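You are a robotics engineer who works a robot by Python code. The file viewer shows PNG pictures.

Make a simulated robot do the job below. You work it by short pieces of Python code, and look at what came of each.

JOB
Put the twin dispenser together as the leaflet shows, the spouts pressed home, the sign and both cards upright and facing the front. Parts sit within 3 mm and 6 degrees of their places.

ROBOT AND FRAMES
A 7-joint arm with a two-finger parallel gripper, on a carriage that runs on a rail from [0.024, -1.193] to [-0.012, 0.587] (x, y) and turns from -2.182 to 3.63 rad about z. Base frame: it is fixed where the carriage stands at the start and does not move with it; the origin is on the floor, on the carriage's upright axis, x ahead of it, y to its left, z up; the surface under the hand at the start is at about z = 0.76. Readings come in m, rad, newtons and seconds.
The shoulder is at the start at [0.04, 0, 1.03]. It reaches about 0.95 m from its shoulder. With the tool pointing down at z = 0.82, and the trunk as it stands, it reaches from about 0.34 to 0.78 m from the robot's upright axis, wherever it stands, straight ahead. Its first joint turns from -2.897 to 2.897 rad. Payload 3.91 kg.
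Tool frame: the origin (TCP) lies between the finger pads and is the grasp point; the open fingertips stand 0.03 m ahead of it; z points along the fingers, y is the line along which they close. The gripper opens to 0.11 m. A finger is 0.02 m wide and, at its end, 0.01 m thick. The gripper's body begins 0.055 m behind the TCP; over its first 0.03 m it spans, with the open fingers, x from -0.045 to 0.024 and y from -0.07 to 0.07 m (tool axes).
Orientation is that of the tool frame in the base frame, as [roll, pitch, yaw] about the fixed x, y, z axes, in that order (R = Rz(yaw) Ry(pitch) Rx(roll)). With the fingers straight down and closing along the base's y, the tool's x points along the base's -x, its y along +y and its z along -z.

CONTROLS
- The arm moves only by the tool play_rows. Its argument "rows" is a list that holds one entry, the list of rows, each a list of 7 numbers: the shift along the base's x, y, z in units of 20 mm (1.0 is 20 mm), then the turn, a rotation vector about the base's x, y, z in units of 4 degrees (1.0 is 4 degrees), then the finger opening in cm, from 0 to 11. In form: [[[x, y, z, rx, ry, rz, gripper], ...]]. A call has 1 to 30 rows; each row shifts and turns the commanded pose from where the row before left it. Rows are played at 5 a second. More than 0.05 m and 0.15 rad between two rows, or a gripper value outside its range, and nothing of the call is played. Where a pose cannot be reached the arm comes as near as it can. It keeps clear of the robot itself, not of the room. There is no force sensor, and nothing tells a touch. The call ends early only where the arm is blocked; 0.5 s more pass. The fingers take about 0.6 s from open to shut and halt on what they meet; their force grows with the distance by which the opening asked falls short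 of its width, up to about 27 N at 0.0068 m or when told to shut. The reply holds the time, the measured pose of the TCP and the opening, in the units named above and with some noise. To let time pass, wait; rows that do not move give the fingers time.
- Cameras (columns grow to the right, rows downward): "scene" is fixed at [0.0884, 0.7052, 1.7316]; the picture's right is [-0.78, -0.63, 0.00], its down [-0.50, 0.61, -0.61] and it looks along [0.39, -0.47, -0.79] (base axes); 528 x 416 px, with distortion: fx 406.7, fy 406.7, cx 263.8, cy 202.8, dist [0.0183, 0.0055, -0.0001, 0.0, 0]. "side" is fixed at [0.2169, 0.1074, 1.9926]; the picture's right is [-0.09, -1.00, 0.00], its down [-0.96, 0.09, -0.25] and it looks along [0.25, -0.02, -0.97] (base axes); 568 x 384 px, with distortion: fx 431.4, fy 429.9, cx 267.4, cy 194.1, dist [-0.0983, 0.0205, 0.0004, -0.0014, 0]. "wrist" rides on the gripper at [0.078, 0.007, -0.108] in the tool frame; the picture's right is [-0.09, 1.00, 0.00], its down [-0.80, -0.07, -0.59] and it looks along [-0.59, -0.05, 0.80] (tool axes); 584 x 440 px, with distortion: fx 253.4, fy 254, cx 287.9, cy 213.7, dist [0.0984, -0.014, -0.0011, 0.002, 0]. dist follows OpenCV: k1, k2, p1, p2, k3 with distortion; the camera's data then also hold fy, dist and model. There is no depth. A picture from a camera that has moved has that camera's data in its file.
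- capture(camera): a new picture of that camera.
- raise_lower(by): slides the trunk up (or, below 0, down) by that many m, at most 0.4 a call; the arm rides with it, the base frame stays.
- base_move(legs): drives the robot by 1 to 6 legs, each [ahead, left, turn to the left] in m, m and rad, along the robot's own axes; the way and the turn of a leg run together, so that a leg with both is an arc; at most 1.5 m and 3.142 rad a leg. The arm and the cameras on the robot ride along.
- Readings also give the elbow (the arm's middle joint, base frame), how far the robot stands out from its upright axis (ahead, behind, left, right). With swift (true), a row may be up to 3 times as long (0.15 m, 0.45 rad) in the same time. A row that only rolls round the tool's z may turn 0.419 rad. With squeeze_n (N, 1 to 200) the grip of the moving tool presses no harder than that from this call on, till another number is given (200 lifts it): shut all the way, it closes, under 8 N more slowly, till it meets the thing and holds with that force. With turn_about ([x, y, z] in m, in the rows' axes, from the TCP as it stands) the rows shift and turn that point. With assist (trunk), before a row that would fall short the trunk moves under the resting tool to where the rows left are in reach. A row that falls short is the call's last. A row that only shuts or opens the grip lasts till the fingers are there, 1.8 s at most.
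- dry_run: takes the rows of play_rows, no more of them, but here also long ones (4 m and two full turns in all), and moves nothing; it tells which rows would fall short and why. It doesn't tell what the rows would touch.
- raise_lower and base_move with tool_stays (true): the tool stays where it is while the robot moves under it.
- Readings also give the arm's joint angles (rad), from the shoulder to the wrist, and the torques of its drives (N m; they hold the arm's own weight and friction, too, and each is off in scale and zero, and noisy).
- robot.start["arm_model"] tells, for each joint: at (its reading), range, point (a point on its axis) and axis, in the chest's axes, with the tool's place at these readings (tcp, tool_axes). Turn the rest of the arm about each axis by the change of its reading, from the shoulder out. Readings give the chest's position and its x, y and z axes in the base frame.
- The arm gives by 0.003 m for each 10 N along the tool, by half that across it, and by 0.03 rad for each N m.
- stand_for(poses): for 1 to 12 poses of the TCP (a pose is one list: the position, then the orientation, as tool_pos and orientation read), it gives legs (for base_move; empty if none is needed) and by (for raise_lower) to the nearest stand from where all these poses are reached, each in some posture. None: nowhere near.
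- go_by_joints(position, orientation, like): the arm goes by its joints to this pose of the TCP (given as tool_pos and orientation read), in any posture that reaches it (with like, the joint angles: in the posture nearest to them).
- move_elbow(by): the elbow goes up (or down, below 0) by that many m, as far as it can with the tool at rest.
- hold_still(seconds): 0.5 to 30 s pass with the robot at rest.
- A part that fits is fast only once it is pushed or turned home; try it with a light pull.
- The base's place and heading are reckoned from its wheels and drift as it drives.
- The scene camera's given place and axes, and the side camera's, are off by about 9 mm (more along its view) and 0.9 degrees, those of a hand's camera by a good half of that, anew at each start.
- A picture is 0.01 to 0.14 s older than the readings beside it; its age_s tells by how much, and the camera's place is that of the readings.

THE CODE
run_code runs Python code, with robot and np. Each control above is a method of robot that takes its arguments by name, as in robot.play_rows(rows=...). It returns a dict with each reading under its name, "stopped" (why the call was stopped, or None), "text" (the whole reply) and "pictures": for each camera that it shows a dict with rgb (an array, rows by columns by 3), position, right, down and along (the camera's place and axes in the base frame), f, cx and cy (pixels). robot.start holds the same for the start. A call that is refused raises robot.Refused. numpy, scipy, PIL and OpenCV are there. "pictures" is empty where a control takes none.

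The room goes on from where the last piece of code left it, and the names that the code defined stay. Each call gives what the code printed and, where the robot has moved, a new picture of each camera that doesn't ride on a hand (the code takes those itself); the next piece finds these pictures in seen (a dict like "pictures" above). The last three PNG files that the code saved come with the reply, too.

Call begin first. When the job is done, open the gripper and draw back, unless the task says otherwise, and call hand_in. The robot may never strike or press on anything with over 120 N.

Request:
begin()

```text
The code runs in /workdir/runs/start0.
clock: 0.0
tool_pos: [0.4102, 0.0726, 1.2275]
orientation: [-3.141, -0.001, -3.14]
grip_width: 0.11
joint angles: [-0.073, -0.059, 0.113, 1.679, 0.007, 1.522, 0.187]
joint torques: [-0.35, -8.6, -0.23, -7.72, 0.03, 0.08, 0.01]
elbow: [0.0559, 0.0051, 1.4107]
trunk travel left (down, up): [-0.475, 0.115]
robot x, y, heading: [0.0024, 0.0029, -0.001]
stands out: [0.455, 0.209, 0.799, 1.405]
chest position: [-0.0001, 0.0001, 1.03]
chest axes: [[1.0, 0.0, 0.0], [0.0, 1.0, 0.0], [0.0, 0.0, 1.0]]
at 0 s; pictures: scene, side
```

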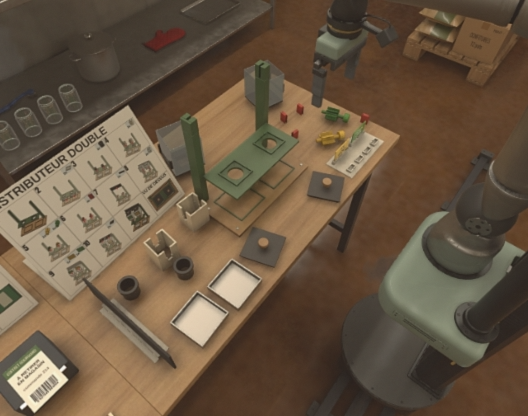

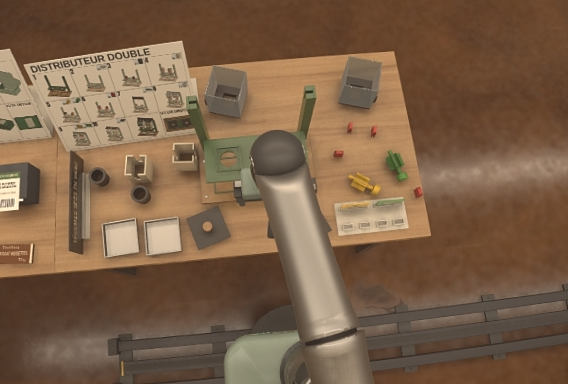

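```python
from PIL import Image
import cv2
print(robot.start.keys())
print(robot.start['text'])
print(robot.start['arm_model'])
r=robot.capture(camera='wrist')
print(r['text'])
p=r['pictures']['wrist']
print({k:v for k,v in p.items() if k!='rgb'})
def save(im,name,s=1,box=None):
    im=np.asarray(im)
    if box is not None:
        im=im[box[1]:box[3],box[0]:box[2]]
    if s!=1: im=cv2.resize(im,None,fx=s,fy=s,interpolation=cv2.INTER_CUBIC)
    Image.fromarray(im).save(name)
save(p['rgb'],'w.png',2)
save(robot.start['pictures']['scene']['rgb'],'s.png',2.5)
save(robot.start['pictures']['side']['rgb'],'d.png',2.5)
```

```text
dict_keys(['stopped', 'text', 'clock', 'tool_pos', 'orientation', 'grip_width', 'joint angles', 'joint torques', 'elbow', 'trunk travel left (down, up)', 'robot x, y, heading', 'stands out', 'chest position', 'chest axes', 'pictures', 'arm_model'])
clock: 0.0
tool_pos: [0.4102, 0.0726, 1.2275]
orientation: [-3.141, -0.001, -3.14]
grip_width: 0.11
joint angles: [-0.073, -0.059, 0.113, 1.679, 0.007, 1.522, 0.187]
joint torques: [-0.35, -8.6, -0.23, -7.72, 0.03, 0.08, 0.01]
elbow: [0.0559, 0.0051, 1.4107]
trunk travel left (down, up): [-0.475, 0.115]
robot x, y, heading: [0.0024, 0.0029, -0.001]
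stands out: [0.455, 0.209, 0.799, 1.405]
chest position: [-0.0001, 0.0001, 1.03]
chest axes: [[1.0, 0.0, 0.0], [0.0, 1.0, 0.0], [0.0, 0.0, 1.0]]
{'at': [-0.07383, -0.05934, 0.11327, 1.67866, 0.00663, 1.52193, 0.18675], 'range': [[-2.86234, 2.86234], [-1.46608, 2.05949], [-2.56563, 2.56563], [0.03491, 2.56563], [-2.86234, 2.86234], [-2.00713, 2.00713], [-3.00197, 3.00197]], 'point': [[0.04, 0.0, -0.16], [0.04, 0.0, 0.0], [0.0333, -0.0005, 0.1138], [0.0546, 0.0054, 0.3816], [0.1694, 0.0273, 0.4137], [0.4097, 0.0727, 0.4017], [0.4097, 0.0727, 0.3317]], 'axis': [[0.0, 0.0, -1.0], [-0.0738, 0.9973, 0.0], [-0.0591, -0.0044, 0.9982], [-0.186, 0.9825, -0.0067], [0.9814, 0.1854, -0.0489], [-0.1856, 0.9826, 0.0], [-0.0001, 0.0, -1.0]], 'slides': [False, False, False, False, False, False, False], 'tcp': [0.4097, 0.0727, 0.1967], 'tool_axes': [[-1.0, -0.0001, 0.0001], [-0.0001, 1.0, 0.0], [-0.0001, 0.0, -1.0]]}
taken
{'position': array([0.332 , 0.0806, 1.335 ]), 'right': array([8.750e-02, 9.961e-01, 8.000e-04]), 'down': array([ 0.8006, -0.0708,  0.5949]), 'along': array([ 0.5927, -0.0515, -0.8038]), 'f': 253.4, 'cx': 287.9, 'cy': 213.7, 'fy': 254.0, 'dist': array([ 0.0984, -0.014 , -0.0011,  0.002 ,  0.    ]), 'model': 'radial', 'age_s': 0.043}
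at 0 s; pictures: w.png, s.png, d.png
```

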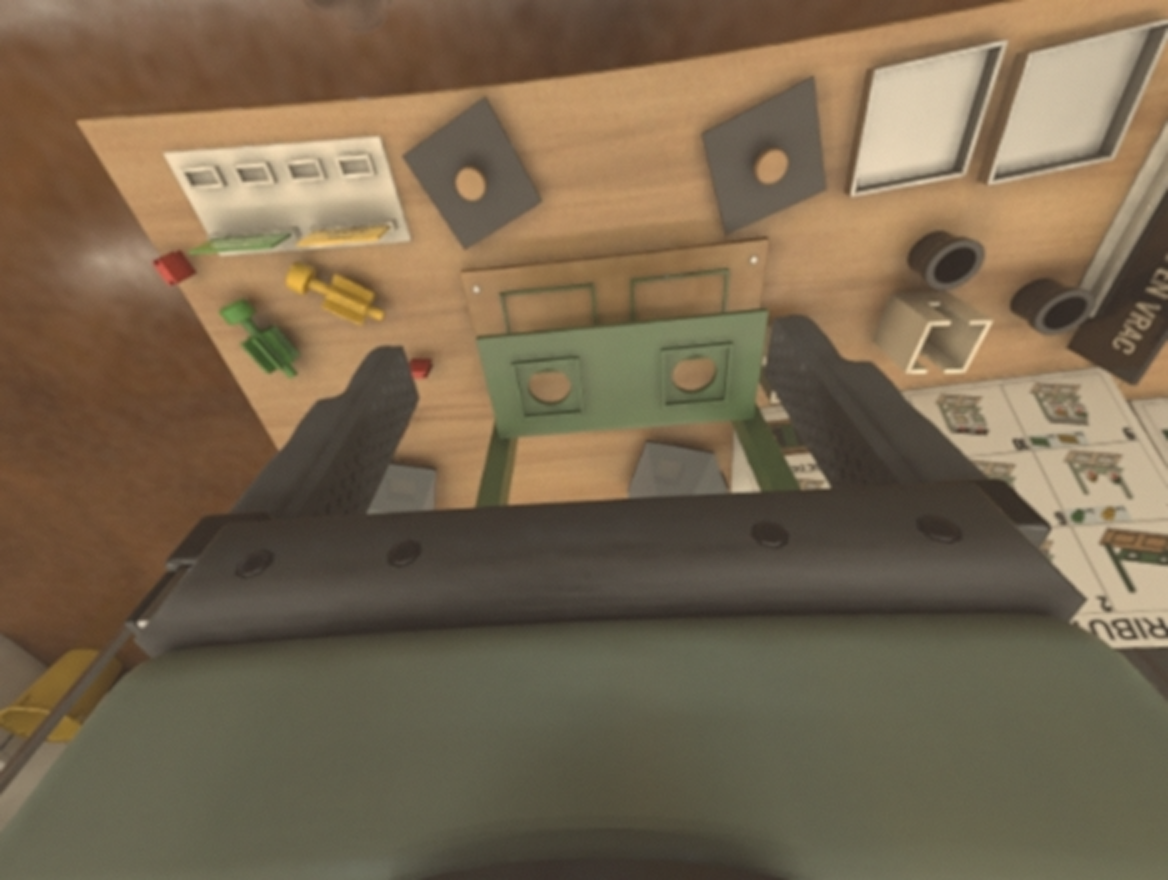

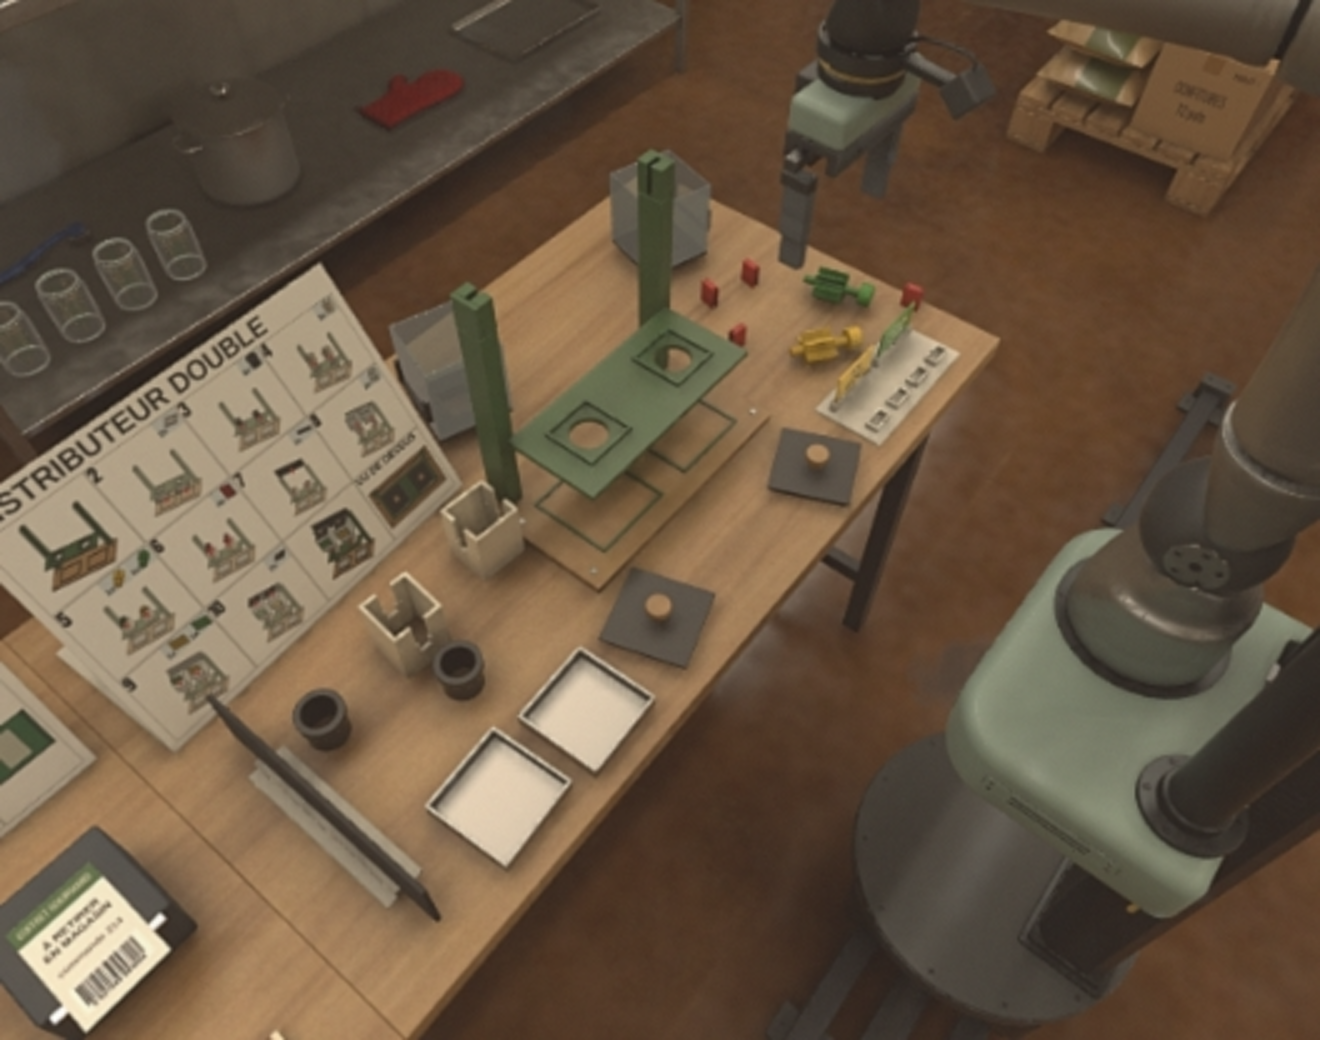

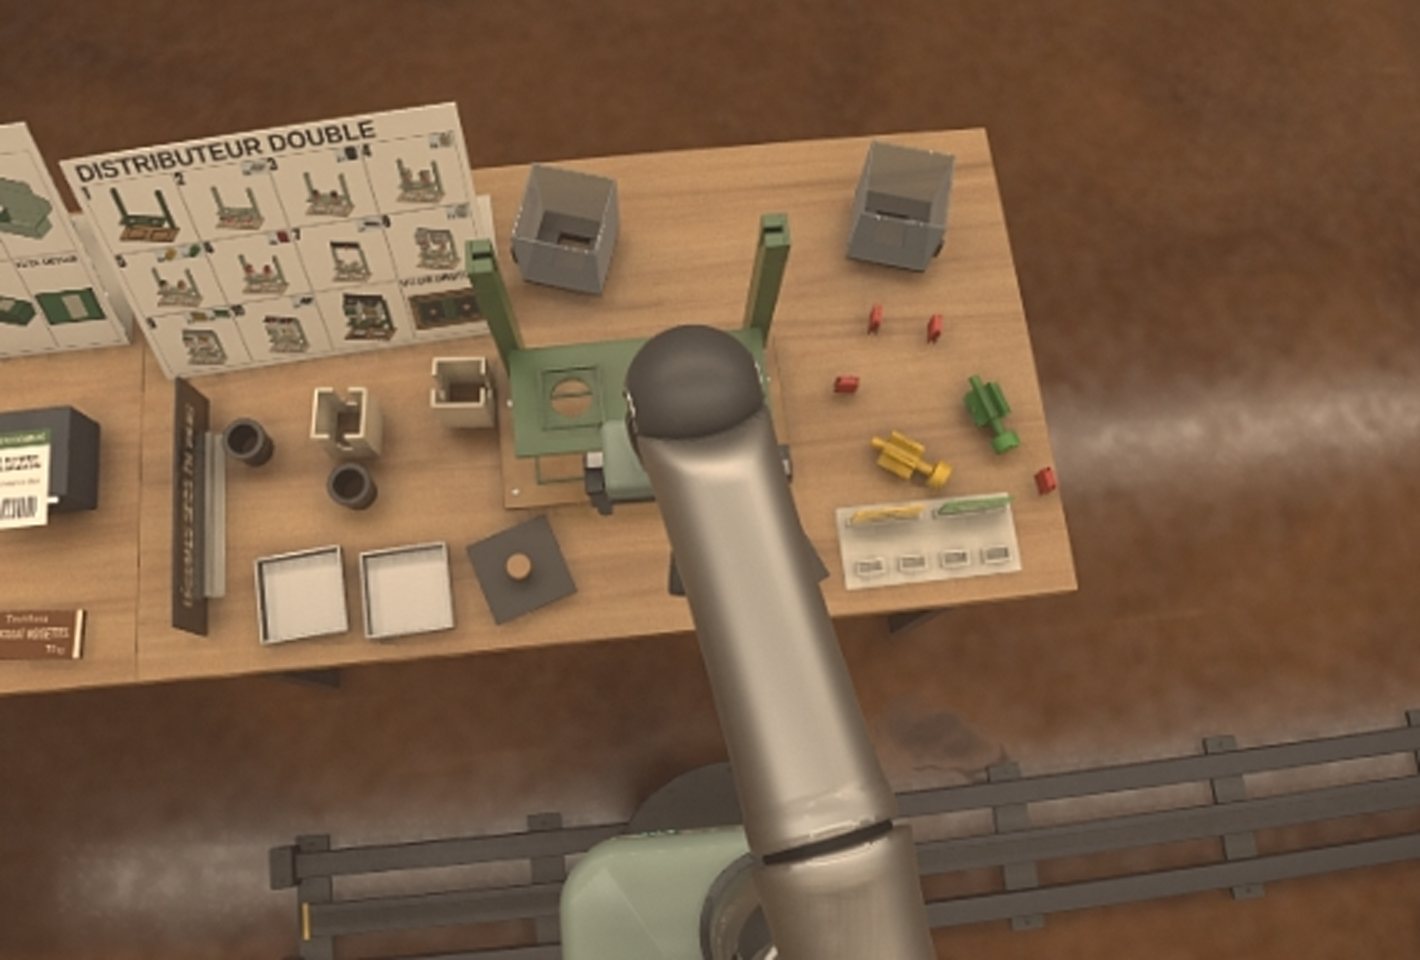

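```python
import time, pickle
from scipy.spatial.transform import Rotation as Rot
np.set_printoptions(precision=4,suppress=True,linewidth=160)
LIB=r'''
import numpy as np, cv2, pickle
from PIL import Image, ImageDraw
from scipy.spatial.transform import Rotation as Rot
def Kof(p): return np.array([[p['f'],0,p['cx']],[0,p.get('fy',p['f']),p['cy']],[0,0,1.]])
def Rof(p): return np.array([p['right'],p['down'],p['along']]).T
def ray(p,uv):
    uv=np.array(uv,float).reshape(-1,1,2)
    n=cv2.undistortPointsIter(uv,Kof(p),np.array(p['dist'],float),None,None,(3,50,1e-9)).reshape(-1,2)
    d=np.c_[n,np.ones(len(n))]@Rof(p).T
    return d/np.linalg.norm(d,axis=1,keepdims=True)
def onz(p,uv,z):
    d=ray(p,uv); o=np.array(p['position'])
    out=o+d*((z-o[2])/d[:,2])[:,None]
    return out if np.ndim(uv)>1 else out[0]
def proj(p,X):
    X2=np.array(X,float).reshape(-1,3)
    c=(X2-np.array(p['position']))@Rof(p)
    uv,_=cv2.projectPoints(c,np.zeros(3),np.zeros(3),Kof(p),np.array(p['dist'],float))
    uv=uv.reshape(-1,2)
    return uv if np.ndim(X)>1 else uv[0]
def tri(obs):
    A=np.zeros((3,3));b=np.zeros(3)
    for p,uv in obs:
        d=ray(p,uv)[0];M=np.eye(3)-np.outer(d,d);A+=M;b+=M@np.array(p['position'])
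    X=np.linalg.solve(A,b)
    return X,[np.round(proj(p,X)-np.array(uv),1) for p,uv in obs]
'''
open('/workdir/lib0.py','w').write(LIB)
exec(LIB)
S0=robot.start['pictures']['scene'];D0=robot.start['pictures']['side'];W0=p
print({k:v for k,v in S0.items() if k!='rgb'})
print({k:v for k,v in D0.items() if k!='rgb'})
def t2(a,b): return tri([(S0,np.array(a)/2.5),(D0,np.array(b)/2.5)])
print('leaf TR',t2((321,263),(455,102)))
print('leaf BL',t2((176,748),(166,378)))
print('table corner',t2((998,341),(1077,588)))
print('post L',t2((472,294),(480,250)))
print('post R',t2((655,160),(774,223)))
print('hole L',t2((588,434),(572,398)))
print('knob L',t2((658,605),(518,566)))
print('base FL',t2((598,588),(505,507)))
```

```text
{'position': array([0.0884, 0.7052, 1.7316]), 'right': array([-0.775 , -0.6319,  0.    ]), 'down': array([-0.4997,  0.6129, -0.612 ]), 'along': array([ 0.3867, -0.4743, -0.7908]), 'f': 406.7, 'cx': 263.8, 'cy': 202.8, 'fy': 406.7, 'dist': array([ 0.0183,  0.0055, -0.0001,  0.    ,  0.    ]), 'model': 'radial', 'age_s': 0.024}
{'position': array([0.2169, 0.1074, 1.9926]), 'right': array([-0.093 , -0.9957,  0.    ]), 'down': array([-0.9637,  0.09  , -0.2514]), 'along': array([ 0.2503, -0.0234, -0.9679]), 'f': 431.4, 'cx': 267.4, 'cy': 194.1, 'fy': 429.9, 'dist': array([-0.0983,  0.0205,  0.0004, -0.0014,  0.    ]), 'model': 'radial', 'age_s': 0.041}
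leaf TR (array([0.8927, 0.2666, 1.0448]), [array([2.4, 1.4]), array([-1.4, -2.3])])
leaf BL (array([0.7221, 0.6723, 0.7915]), [array([1.8, 0.7]), array([-0.9, -1.3])])
table corner (array([ 0.3721, -0.3784,  0.7777]), [array([2.2, 0.7]), array([-1. , -2.4])])
post L (array([0.6917, 0.2388, 1.0959]), [array([1.5, 0.8]), array([-0.8, -1.5])])
post R (array([ 0.6923, -0.0332,  1.0991]), [array([1.3, 0.7]), array([-0.7, -1.5])])
hole L (array([0.6117, 0.1773, 0.901 ]), [array([2.2, 1.1]), array([-1.1, -2.2])])
knob L (array([0.4504, 0.2559, 0.8123]), [array([1.9, 0.9]), array([-0.8, -1.8])])
base FL (array([0.5248, 0.2696, 0.7896]), [array([1.7, 0.8]), array([-0.8, -1.7])])
at 0 s; pictures: none, as the robot has not moved
```

```python
LIB1=r'''
ST={}
def upd(r):
    if 'tool_pos' in r:
        ST['pos']=np.array(r['tool_pos']);ST['R']=Rot.from_euler('xyz',r['orientation']).as_matrix()
        ST['w']=r['grip_width'];ST['q']=np.array(r['joint angles']);ST['tau']=np.array(r['joint torques']);ST['r']=r
    return r
def RD(yaw=0,tilt=0,roll=0):
    # tool down; yaw (deg) about z; tilt>0 turns the fingers forward (away from the camera side); 
    R0=np.diag([-1.,1,-1])
    return Rot.from_euler('z',yaw,degrees=True).as_matrix()@Rot.from_euler('x',roll,degrees=True).as_matrix()@Rot.from_euler('y',-tilt,degrees=True).as_matrix()@R0
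def mkrows(p0,R0,p1,R1,g,v=0.03,w=0.12):
    d=np.array(p1)-p0; rv=Rot.from_matrix(R1@R0.T).as_rotvec()
    n=int(max(1,np.ceil(np.linalg.norm(d)/v-1e-9),np.ceil(np.linalg.norm(rv)/w-1e-9)))
    return [[*(d/n/0.02),*(np.degrees(rv)/n/4),g*100] for _ in range(n)]
def status(tag=''):
    e=Rot.from_matrix(ST['R']@ST['cR'].T).as_rotvec()
    print(tag,'pos',ST['pos'].round(4),'err mm',((ST['pos']-ST['cp'])*1000).round(1),'deg',np.degrees(e).round(1),'w',ST['w'],'q',ST['q'].round(2),'stop',ST['r']['stopped'])
def play(rows,**kw):
    rows=[[float(x) for x in r] for r in rows]
    for i in range(0,len(rows),30):
        r=upd(robot.play_rows(rows=[rows[i:i+30]],**kw))
        if r['stopped']:
            print('STOPPED',r['text']); return r
    return r
class Halt(Exception): pass
def go(p=None,R=None,g=None,v=0.03,w=0.12,quiet=False,check=True,**kw):
    p=ST['cp'] if p is None else np.array(p,float); R=ST['cR'] if R is None else R
    g=ST['g'] if g is None else g
    rows=mkrows(ST['cp'],ST['cR'],p,R,g,v,w)
    r=play(rows,**kw)
    ST['cp']=p.copy();ST['cR']=R.copy();ST['g']=g
    if not quiet: status()
    if r['stopped'] or np.linalg.norm(ST['pos']-p)>0.012:
        if quiet: status()
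        print(r['text'])
        ST['cp']=ST['pos'].copy();ST['cR']=ST['R'].copy()
        if check: raise Halt('move fell short')
    return r
def rel(d,**kw): return go(ST['cp']+np.array(d,float),**kw)
def grip(g,n=1,**kw):
    r=play([[0,0,0,0,0,0,g*100]]*n,**kw);ST['g']=g;print('grip ->',ST['w']);return r
def dry(p,R,p0=None,R0=None):
    p0=ST['cp'] if p0 is None else p0;R0=ST['cR'] if R0 is None else R0
    rows=mkrows(p0,R0,np.array(p,float),R,ST['g'],0.05,0.15)
    if len(rows)>30: rows=mkrows(p0,R0,np.array(p,float),R,ST['g'],0.1,0.3)
    return robot.dry_run(rows=[[[float(x) for x in r] for r in rows]])['text']
PICS={}
def snap(name,cam='wrist',s=2,rot=False,show=True):
    r=robot.capture(camera=cam);p=r['pictures'][cam]
    p=dict(p);p['tcp']=ST['pos'].copy();p['tR']=ST['R'].copy();p['cp']=ST['cp'].copy();p['cR']=ST['cR'].copy();p['q']=ST['q'].copy();p['w']=ST['w']
    PICS[name]=p
    if show: save(p['rgb'][::-1,::-1] if rot else p['rgb'],name+'.png',s)
    return p
'''
open('/workdir/lib1.py','w').write(LIB1)
exec(LIB1)
upd(robot.start);ST['cp']=ST['pos'].copy();ST['cR']=ST['R'].copy();ST['g']=0.11
print(RD(0,35))
print(dry([0.55,0.45,1.2],RD(0,35)))
go([0.55,0.45,1.2],RD(0,35))
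print(dry([0.70,0.47,1.06],RD(0,35)))
snap('a',rot=True);
```

```text
[[-0.8192  0.      0.5736]
 [ 0.      1.      0.    ]
 [-0.5736  0.     -0.8192]]
every row is in reach
 pos [0.5484 0.4522 1.1983] err mm [-1.6  2.2 -1.7] deg [-0.1 -0.1  0.2] w 0.11 q [-0.71  0.58  0.28  1.   -0.67  1.23  1.03] stop None
every row is in reach
at 3 s; pictures: scene, side, a.png
```

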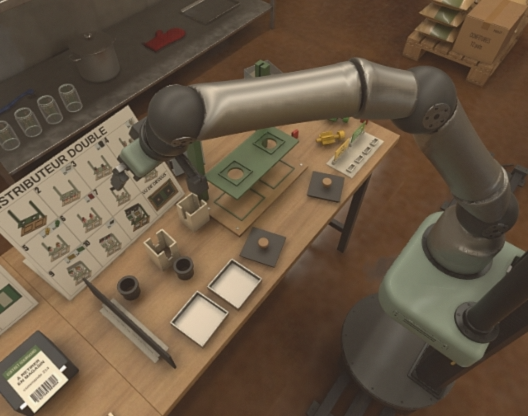

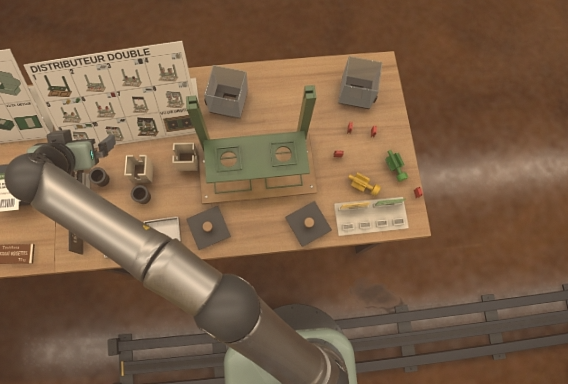

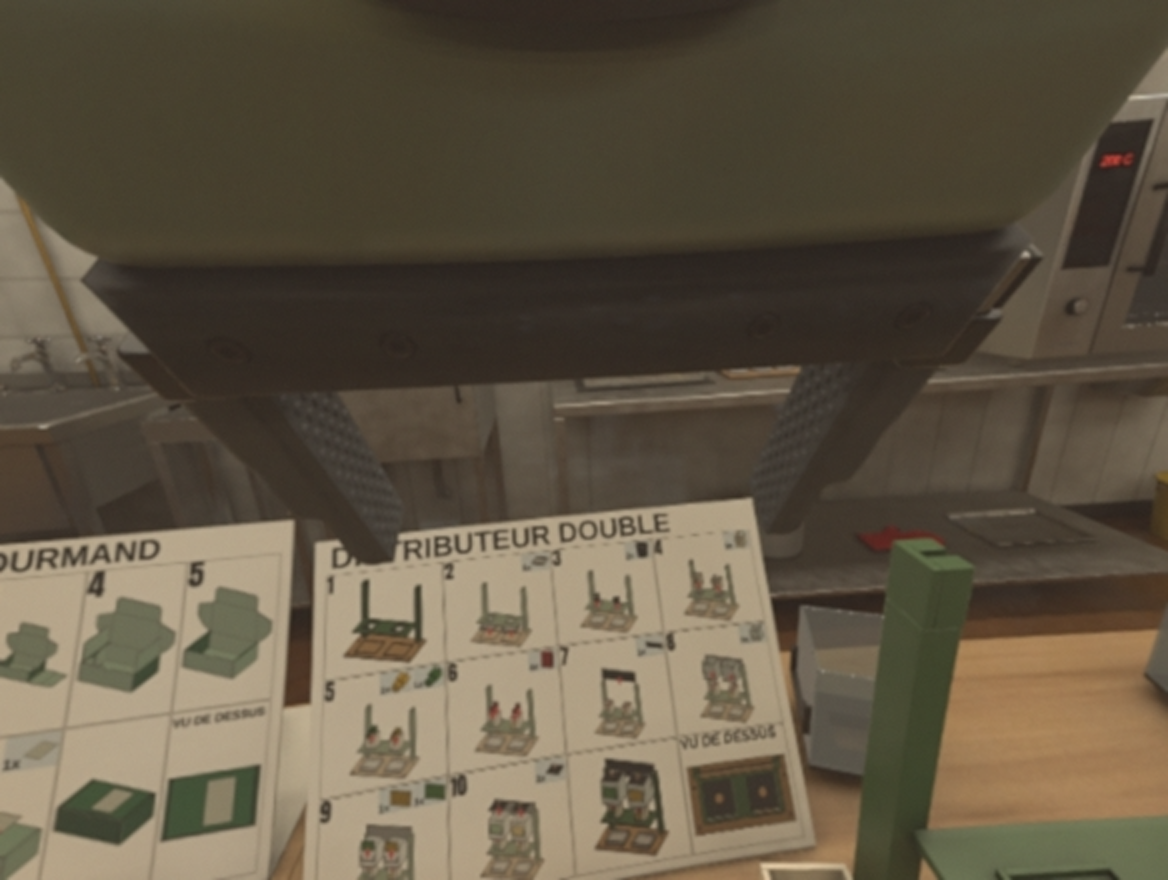

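```python
S1=seen['scene'];D1=seen['side']
a=PICS['a']
def unrot(u,v,s=2): return (583-(u/s-0.25),439-(v/s-0.25))
print(tri([(a,unrot(752,498)),(S0,np.array((321,263))/2.5),(D0,np.array((455,102))/2.5)]))
print(tri([(a,unrot(314,541)),(D0,np.array((61,160))/2.5)]))
print(tri([(a,unrot(815,847)),(S0,np.array((461,487))/2.5)]))
go([0.74,0.47,1.07],RD(0,35))
snap('b',rot=True,show=False)
save(PICS['b']['rgb'][::-1,::-1],'b.png',3,(40,190,584,440))
```

```text
(array([0.9038, 0.2649, 1.027 ]), [array([-0.2,  4. ]), array([2. , 4.8]), array([ 0.4, -2. ])])
(array([0.8842, 0.6949, 1.0166]), [array([-2.7, -0.1]), array([-1.7,  0.3])])
(array([0.5797, 0.3709, 1.0204]), [array([ 8.9, 11.4]), array([3.7, 1.2])])
 pos [0.6842 0.4644 1.1048] err mm [-55.8  -5.6  34.8] deg [-0.1  0.   0.1] w 0.11 q [-0.71  1.18  0.26  0.11 -0.65  1.38  0.72] stop None
clock: 5.2
tool_pos: [0.6842, 0.4644, 1.1048]
orientation: [-3.139, 0.61, -3.138]
grip_width: 0.11
joint angles: [-0.707, 1.185, 0.262, 0.113, -0.654, 1.384, 0.716]
joint torques: [-0.36, -27.41, -0.58, -6.58, -0.43, -0.54, 0.1]
elbow: [0.3117, 0.2466, 1.1405]
out of reach, approached as far as the arm can: row 6 (row 6: the arm is stretched; short by 0.01 m and 0.0 rad)
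joints allow a turn about the tool's z of: [2.269, -3.84]
trunk travel left (down, up): [-0.475, 0.115]
robot x, y, heading: [0.0024, 0.0029, -0.001]
stands out: [0.71, 0.209, 0.799, 1.405]
chest position: [-0.0001, 0.0003, 1.0315]
chest axes: [[1.0, 0.0, 0.0002], [0.0, 1.0, 0.0002], [-0.0002, -0.0002, 1.0]]
Traceback (most recent call last):
  File "code4", line 8, in <module>
    go([0.74,0.47,1.07],RD(0,35))
    ~~^^^^^^^^^^^^^^^^^^^^^^^^^^^
Halt: move fell short
at 5 s; pictures: scene, side
```

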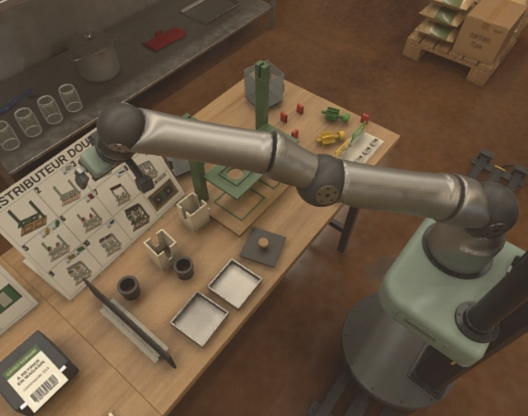

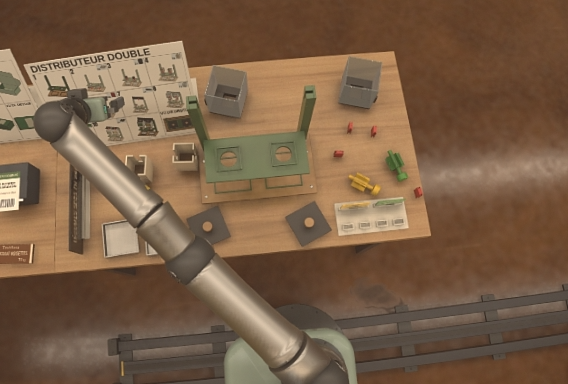

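```python
go([0.5,0.3,1.25],RD(0,35))
go([0.5,0.05,1.25],RD(0,35))
r=upd(robot.base_move(legs=[[-0.0085,0.42,0]]));print(r['text'])
def sync():
    ST['cp']=ST['pos'].copy();ST['cR']=ST['R'].copy()
sync()
print(dry([0.76,0.47,1.05],RD(0,35)))
```

```text
pos [0.4993 0.3011 1.2534] err mm [-0.7  1.1  3.4] deg [ 0.4  0.1 -0.2] w 0.11 q [-0.41  0.15  0.36  1.47 -0.51  1.11  0.9 ] stop None
 pos [0.4989 0.0511 1.2526] err mm [-1.1  1.1  2.6] deg [ 0.5 -0.  -0.1] w 0.11 q [-0.13 -0.14  0.02  1.79 -0.1   0.89  0.18] stop None
clock: 12.9
tool_pos: [0.4905, 0.4724, 1.2531]
orientation: [3.132, 0.609, 3.124]
grip_width: 0.11
joint angles: [-0.127, -0.143, 0.017, 1.789, -0.099, 0.892, 0.19]
joint torques: [-0.28, -7.48, -0.43, -8.21, -0.05, -0.57, 0.05]
elbow: [0.0175, 0.4247, 1.4103]
trunk travel left (down, up): [-0.474, 0.116]
robot x, y, heading: [-0.0066, 0.4264, -0.003]
stands out: [0.524, 0.209, 0.375, 1.831]
chest position: [-0.0088, 0.4248, 1.0297]
chest axes: [[1.0, -0.007, 0.0], [0.007, 1.0, 0.0], [0.0, 0.0, 1.0]]
every row is in reach
at 13 s; pictures: scene, side
```

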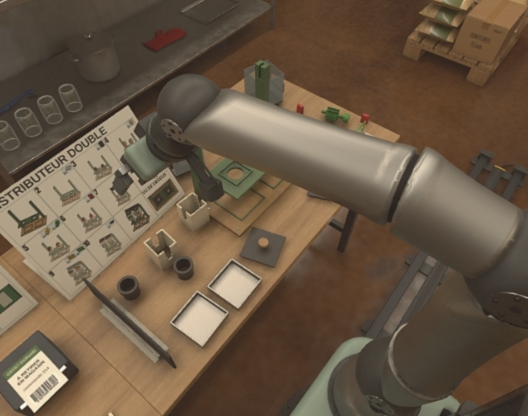

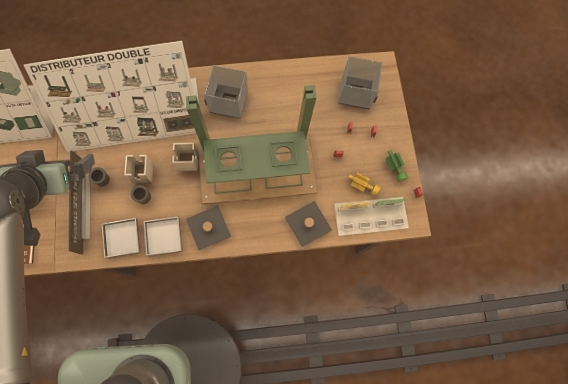

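```python
def lf(name,y,s,d=0.075,tilt=35,sc=3):
    # s: distance down from the top edge along the board
    P=np.array([0.895,y,1.025])+s*np.array([-0.574,0,-0.819])+d*np.array([-0.819,0,0.574])
    go(P,RD(0,tilt)); robot.hold_still(seconds=0.5)
    snap(name,show=False)
    save(PICS[name]['rgb'][::-1,::-1],name+'.png',sc,(80,190,520,440))
lf('b',0.58,0.02)
lf('c',0.40,0.02)
```

```text
pos [0.8222 0.5789 1.0544] err mm [ 0.1 -1.1  2.7] deg [-0.1  0.  -0.2] w 0.11 q [-0.22  0.93  0.04  0.75 -0.21  0.87  0.32] stop None
 pos [0.8221 0.4015 1.0504] err mm [ 0.   1.5 -1.3] deg [-0.1  0.  -0.2] w 0.11 q [ 0.09  0.86  0.13  0.9  -0.12  0.78  0.02] stop None
at 20 s; pictures: scene, side, b.png, c.png
```

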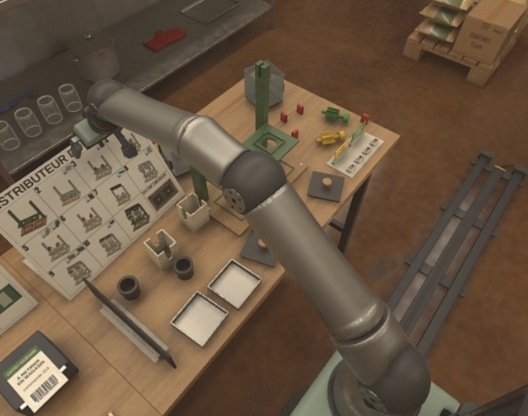

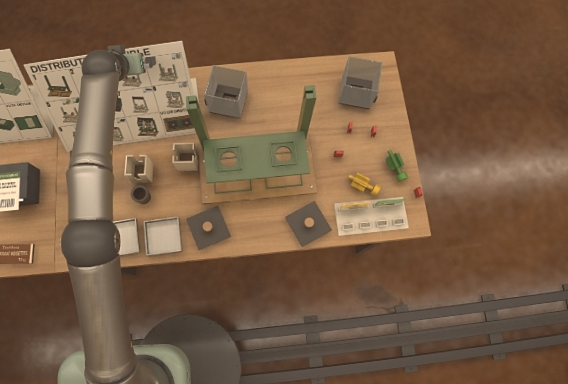

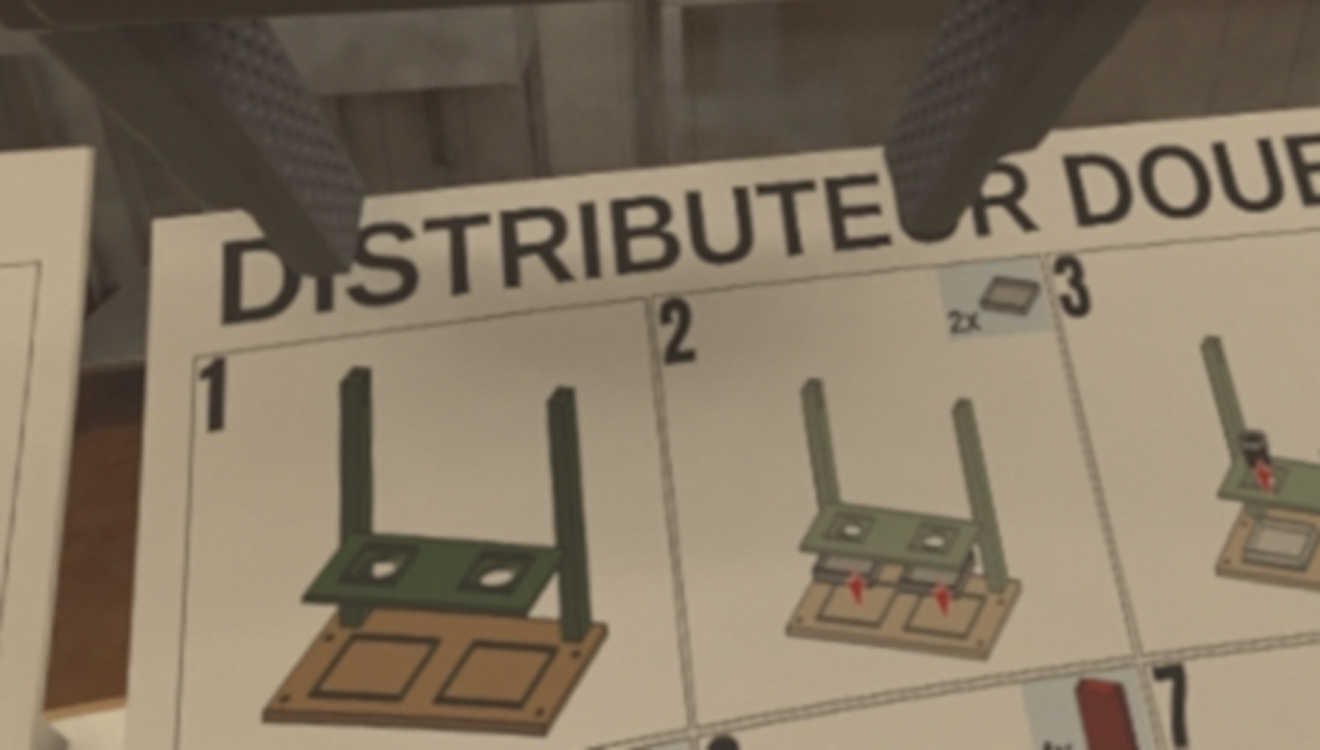

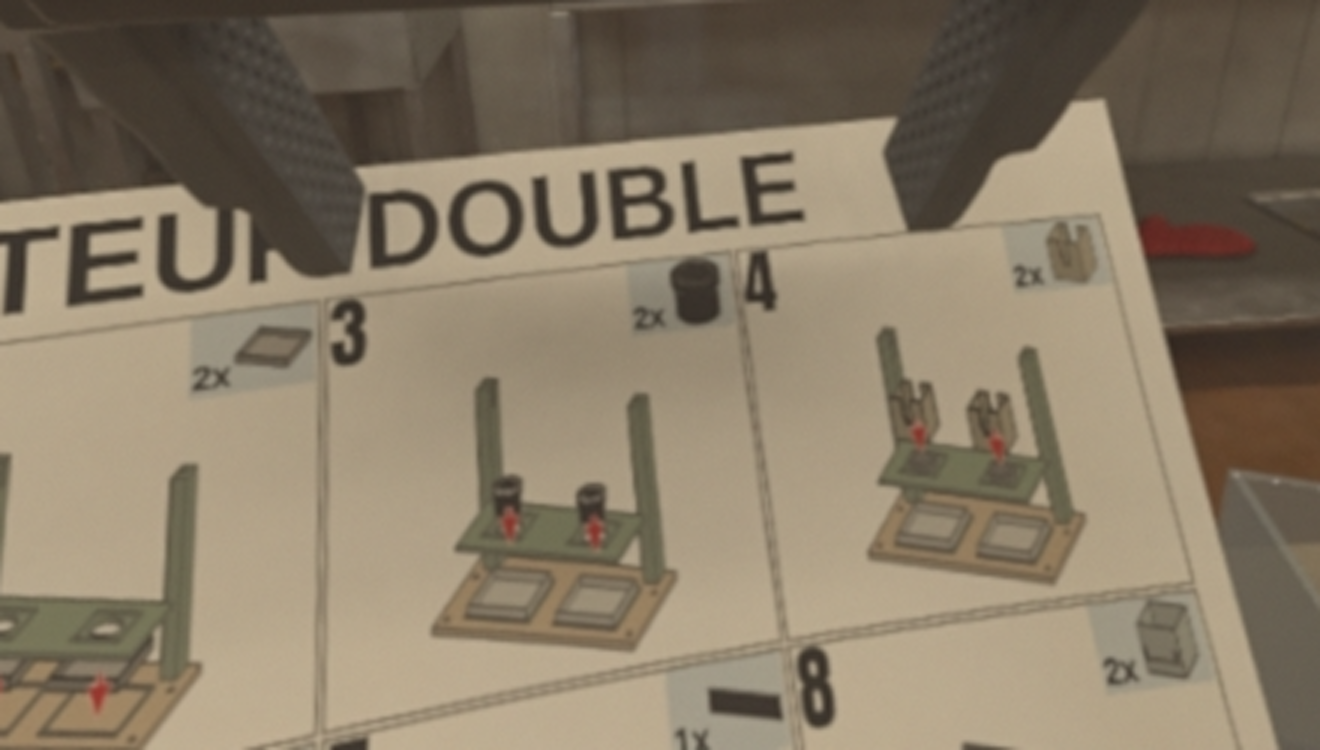

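```python
print('sign',t2((214,697),(178,380)),t2((437,917),(174,628)))
lf('d',0.37,0.10,d=0.065)
lf('e',0.48,0.10,d=0.065)
lf('f',0.60,0.10,d=0.065)
```

```text
sign (array([0.6867, 0.6227, 0.8673]), [array([2. , 0.8]), array([-1. , -1.4])]) (array([0.3997, 0.6288, 0.8384]), [array([-2.3, -1.1]), array([0.8, 1.8])])
 pos [0.7848 0.3703 0.9793] err mm [ 0.4  0.3 -1.1] deg [-0.  -0.1 -0.2] w 0.11 q [ 0.16  0.8   0.15  1.23 -0.1   0.51 -0.02] stop None
 pos [0.7849 0.4805 0.9802] err mm [ 0.5  0.5 -0.2] deg [-0.1  0.  -0.2] w 0.11 q [-0.08  0.79  0.03  1.23 -0.15  0.52  0.2 ] stop None
 pos [0.7845 0.6015 0.9827] err mm [0.1 1.5 2.3] deg [-0.1  0.  -0.2] w 0.11 q [-0.31  0.85 -0.07  1.1  -0.19  0.6   0.4 ] stop None
at 25 s; pictures: scene, side, d.png, e.png, f.png
```

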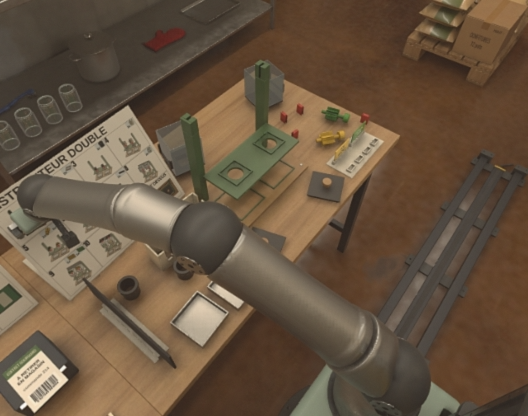

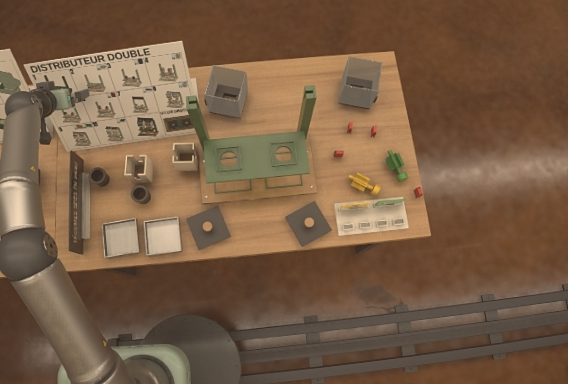

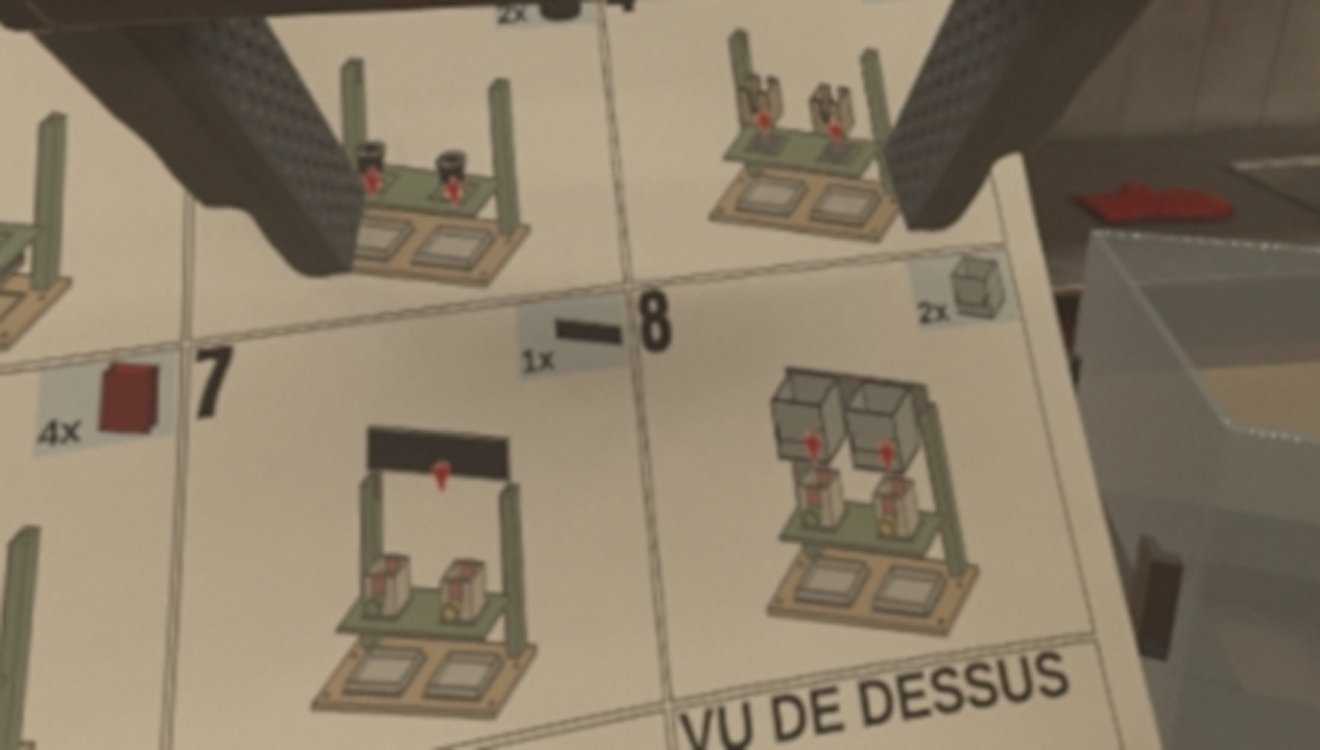

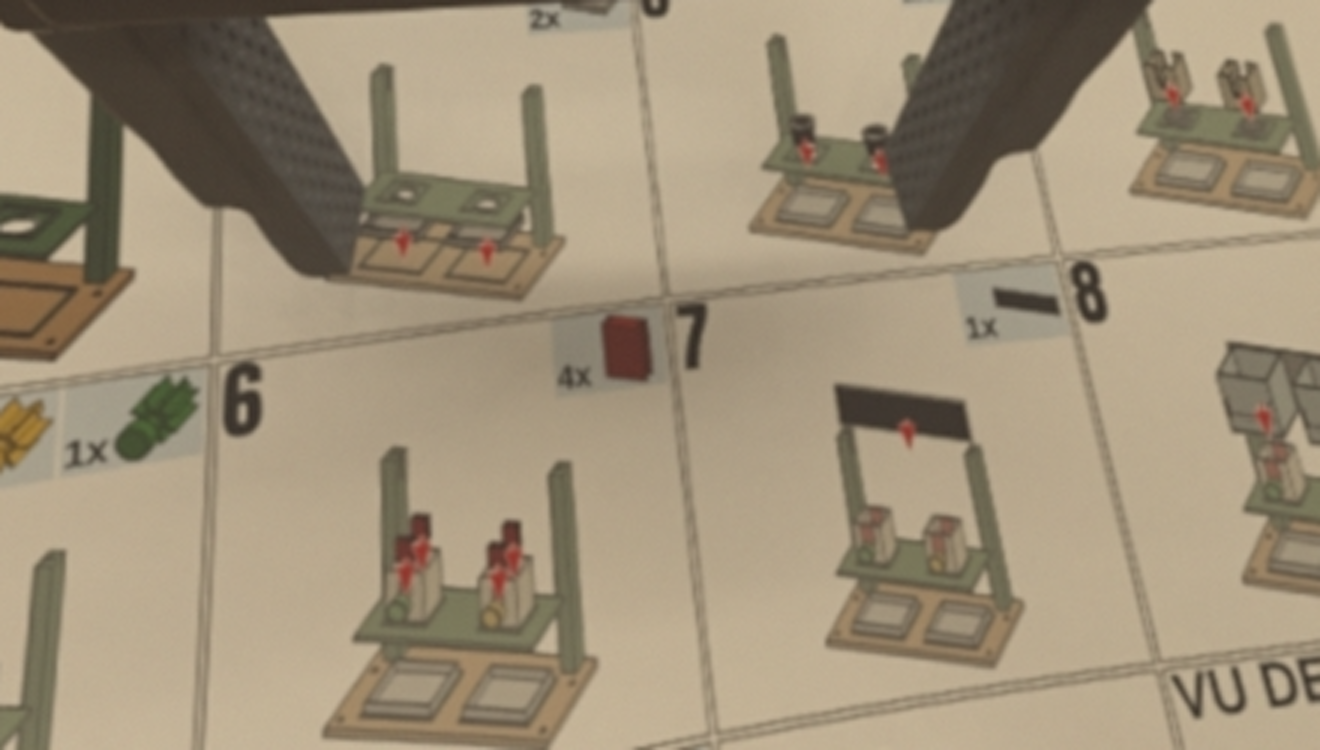

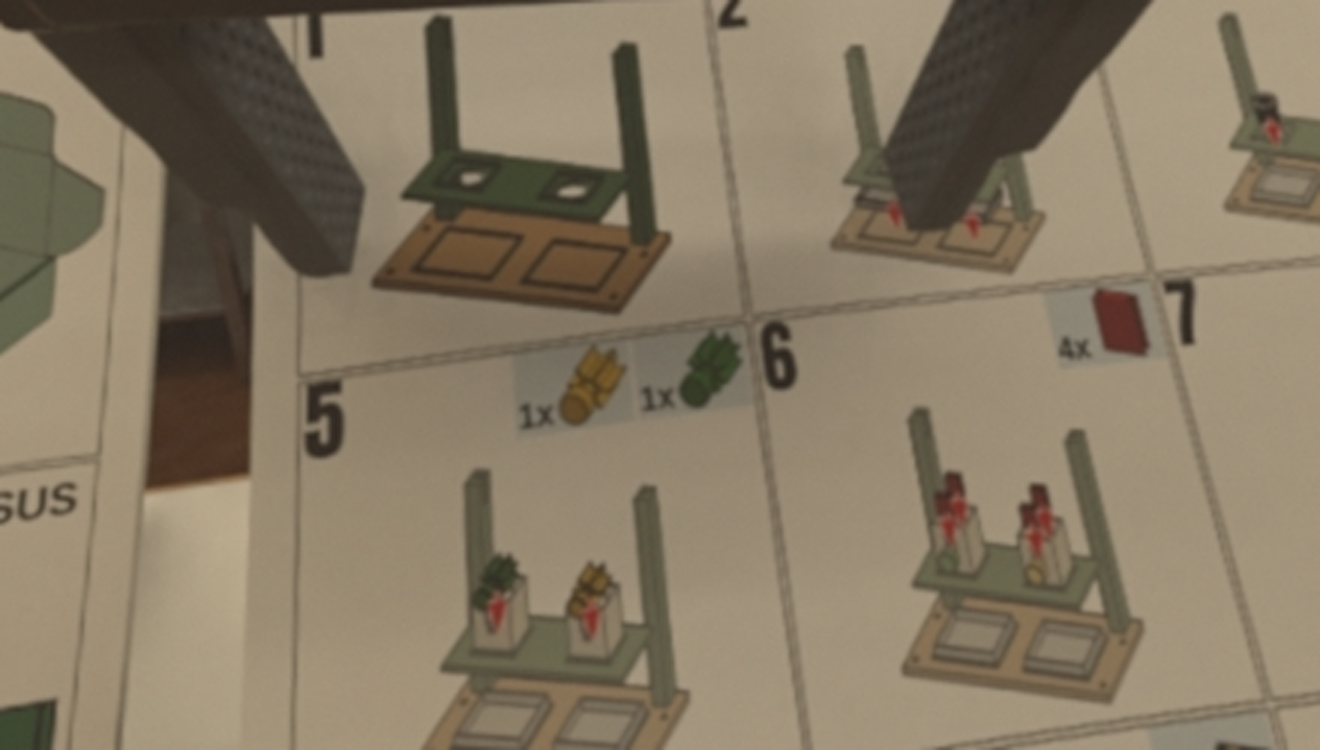

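```python
lf('g',0.60,0.17,d=0.068)
lf('h',0.48,0.17,d=0.068)
lf('i',0.38,0.17,d=0.068)
```

```text
pos [0.7419 0.6007 0.9255] err mm [0.2 0.7 0.7] deg [ 0.  -0.1 -0.2] w 0.11 q [-0.38  0.81 -0.14  1.37 -0.21  0.39  0.48] stop None
 pos [0.7426 0.4788 0.9226] err mm [ 0.9 -1.2 -2.2] deg [-0.  -0.  -0.2] w 0.11 q [-0.09  0.75  0.01  1.48 -0.19  0.31  0.26] stop None
 pos [0.7412 0.3811 0.9237] err mm [-0.5  1.1 -1.1] deg [ 0.  -0.1 -0.1] w 0.11 q [ 0.17  0.75  0.16  1.48 -0.18  0.31  0.06] stop None
at 30 s; pictures: scene, side, g.png, h.png, i.png
```

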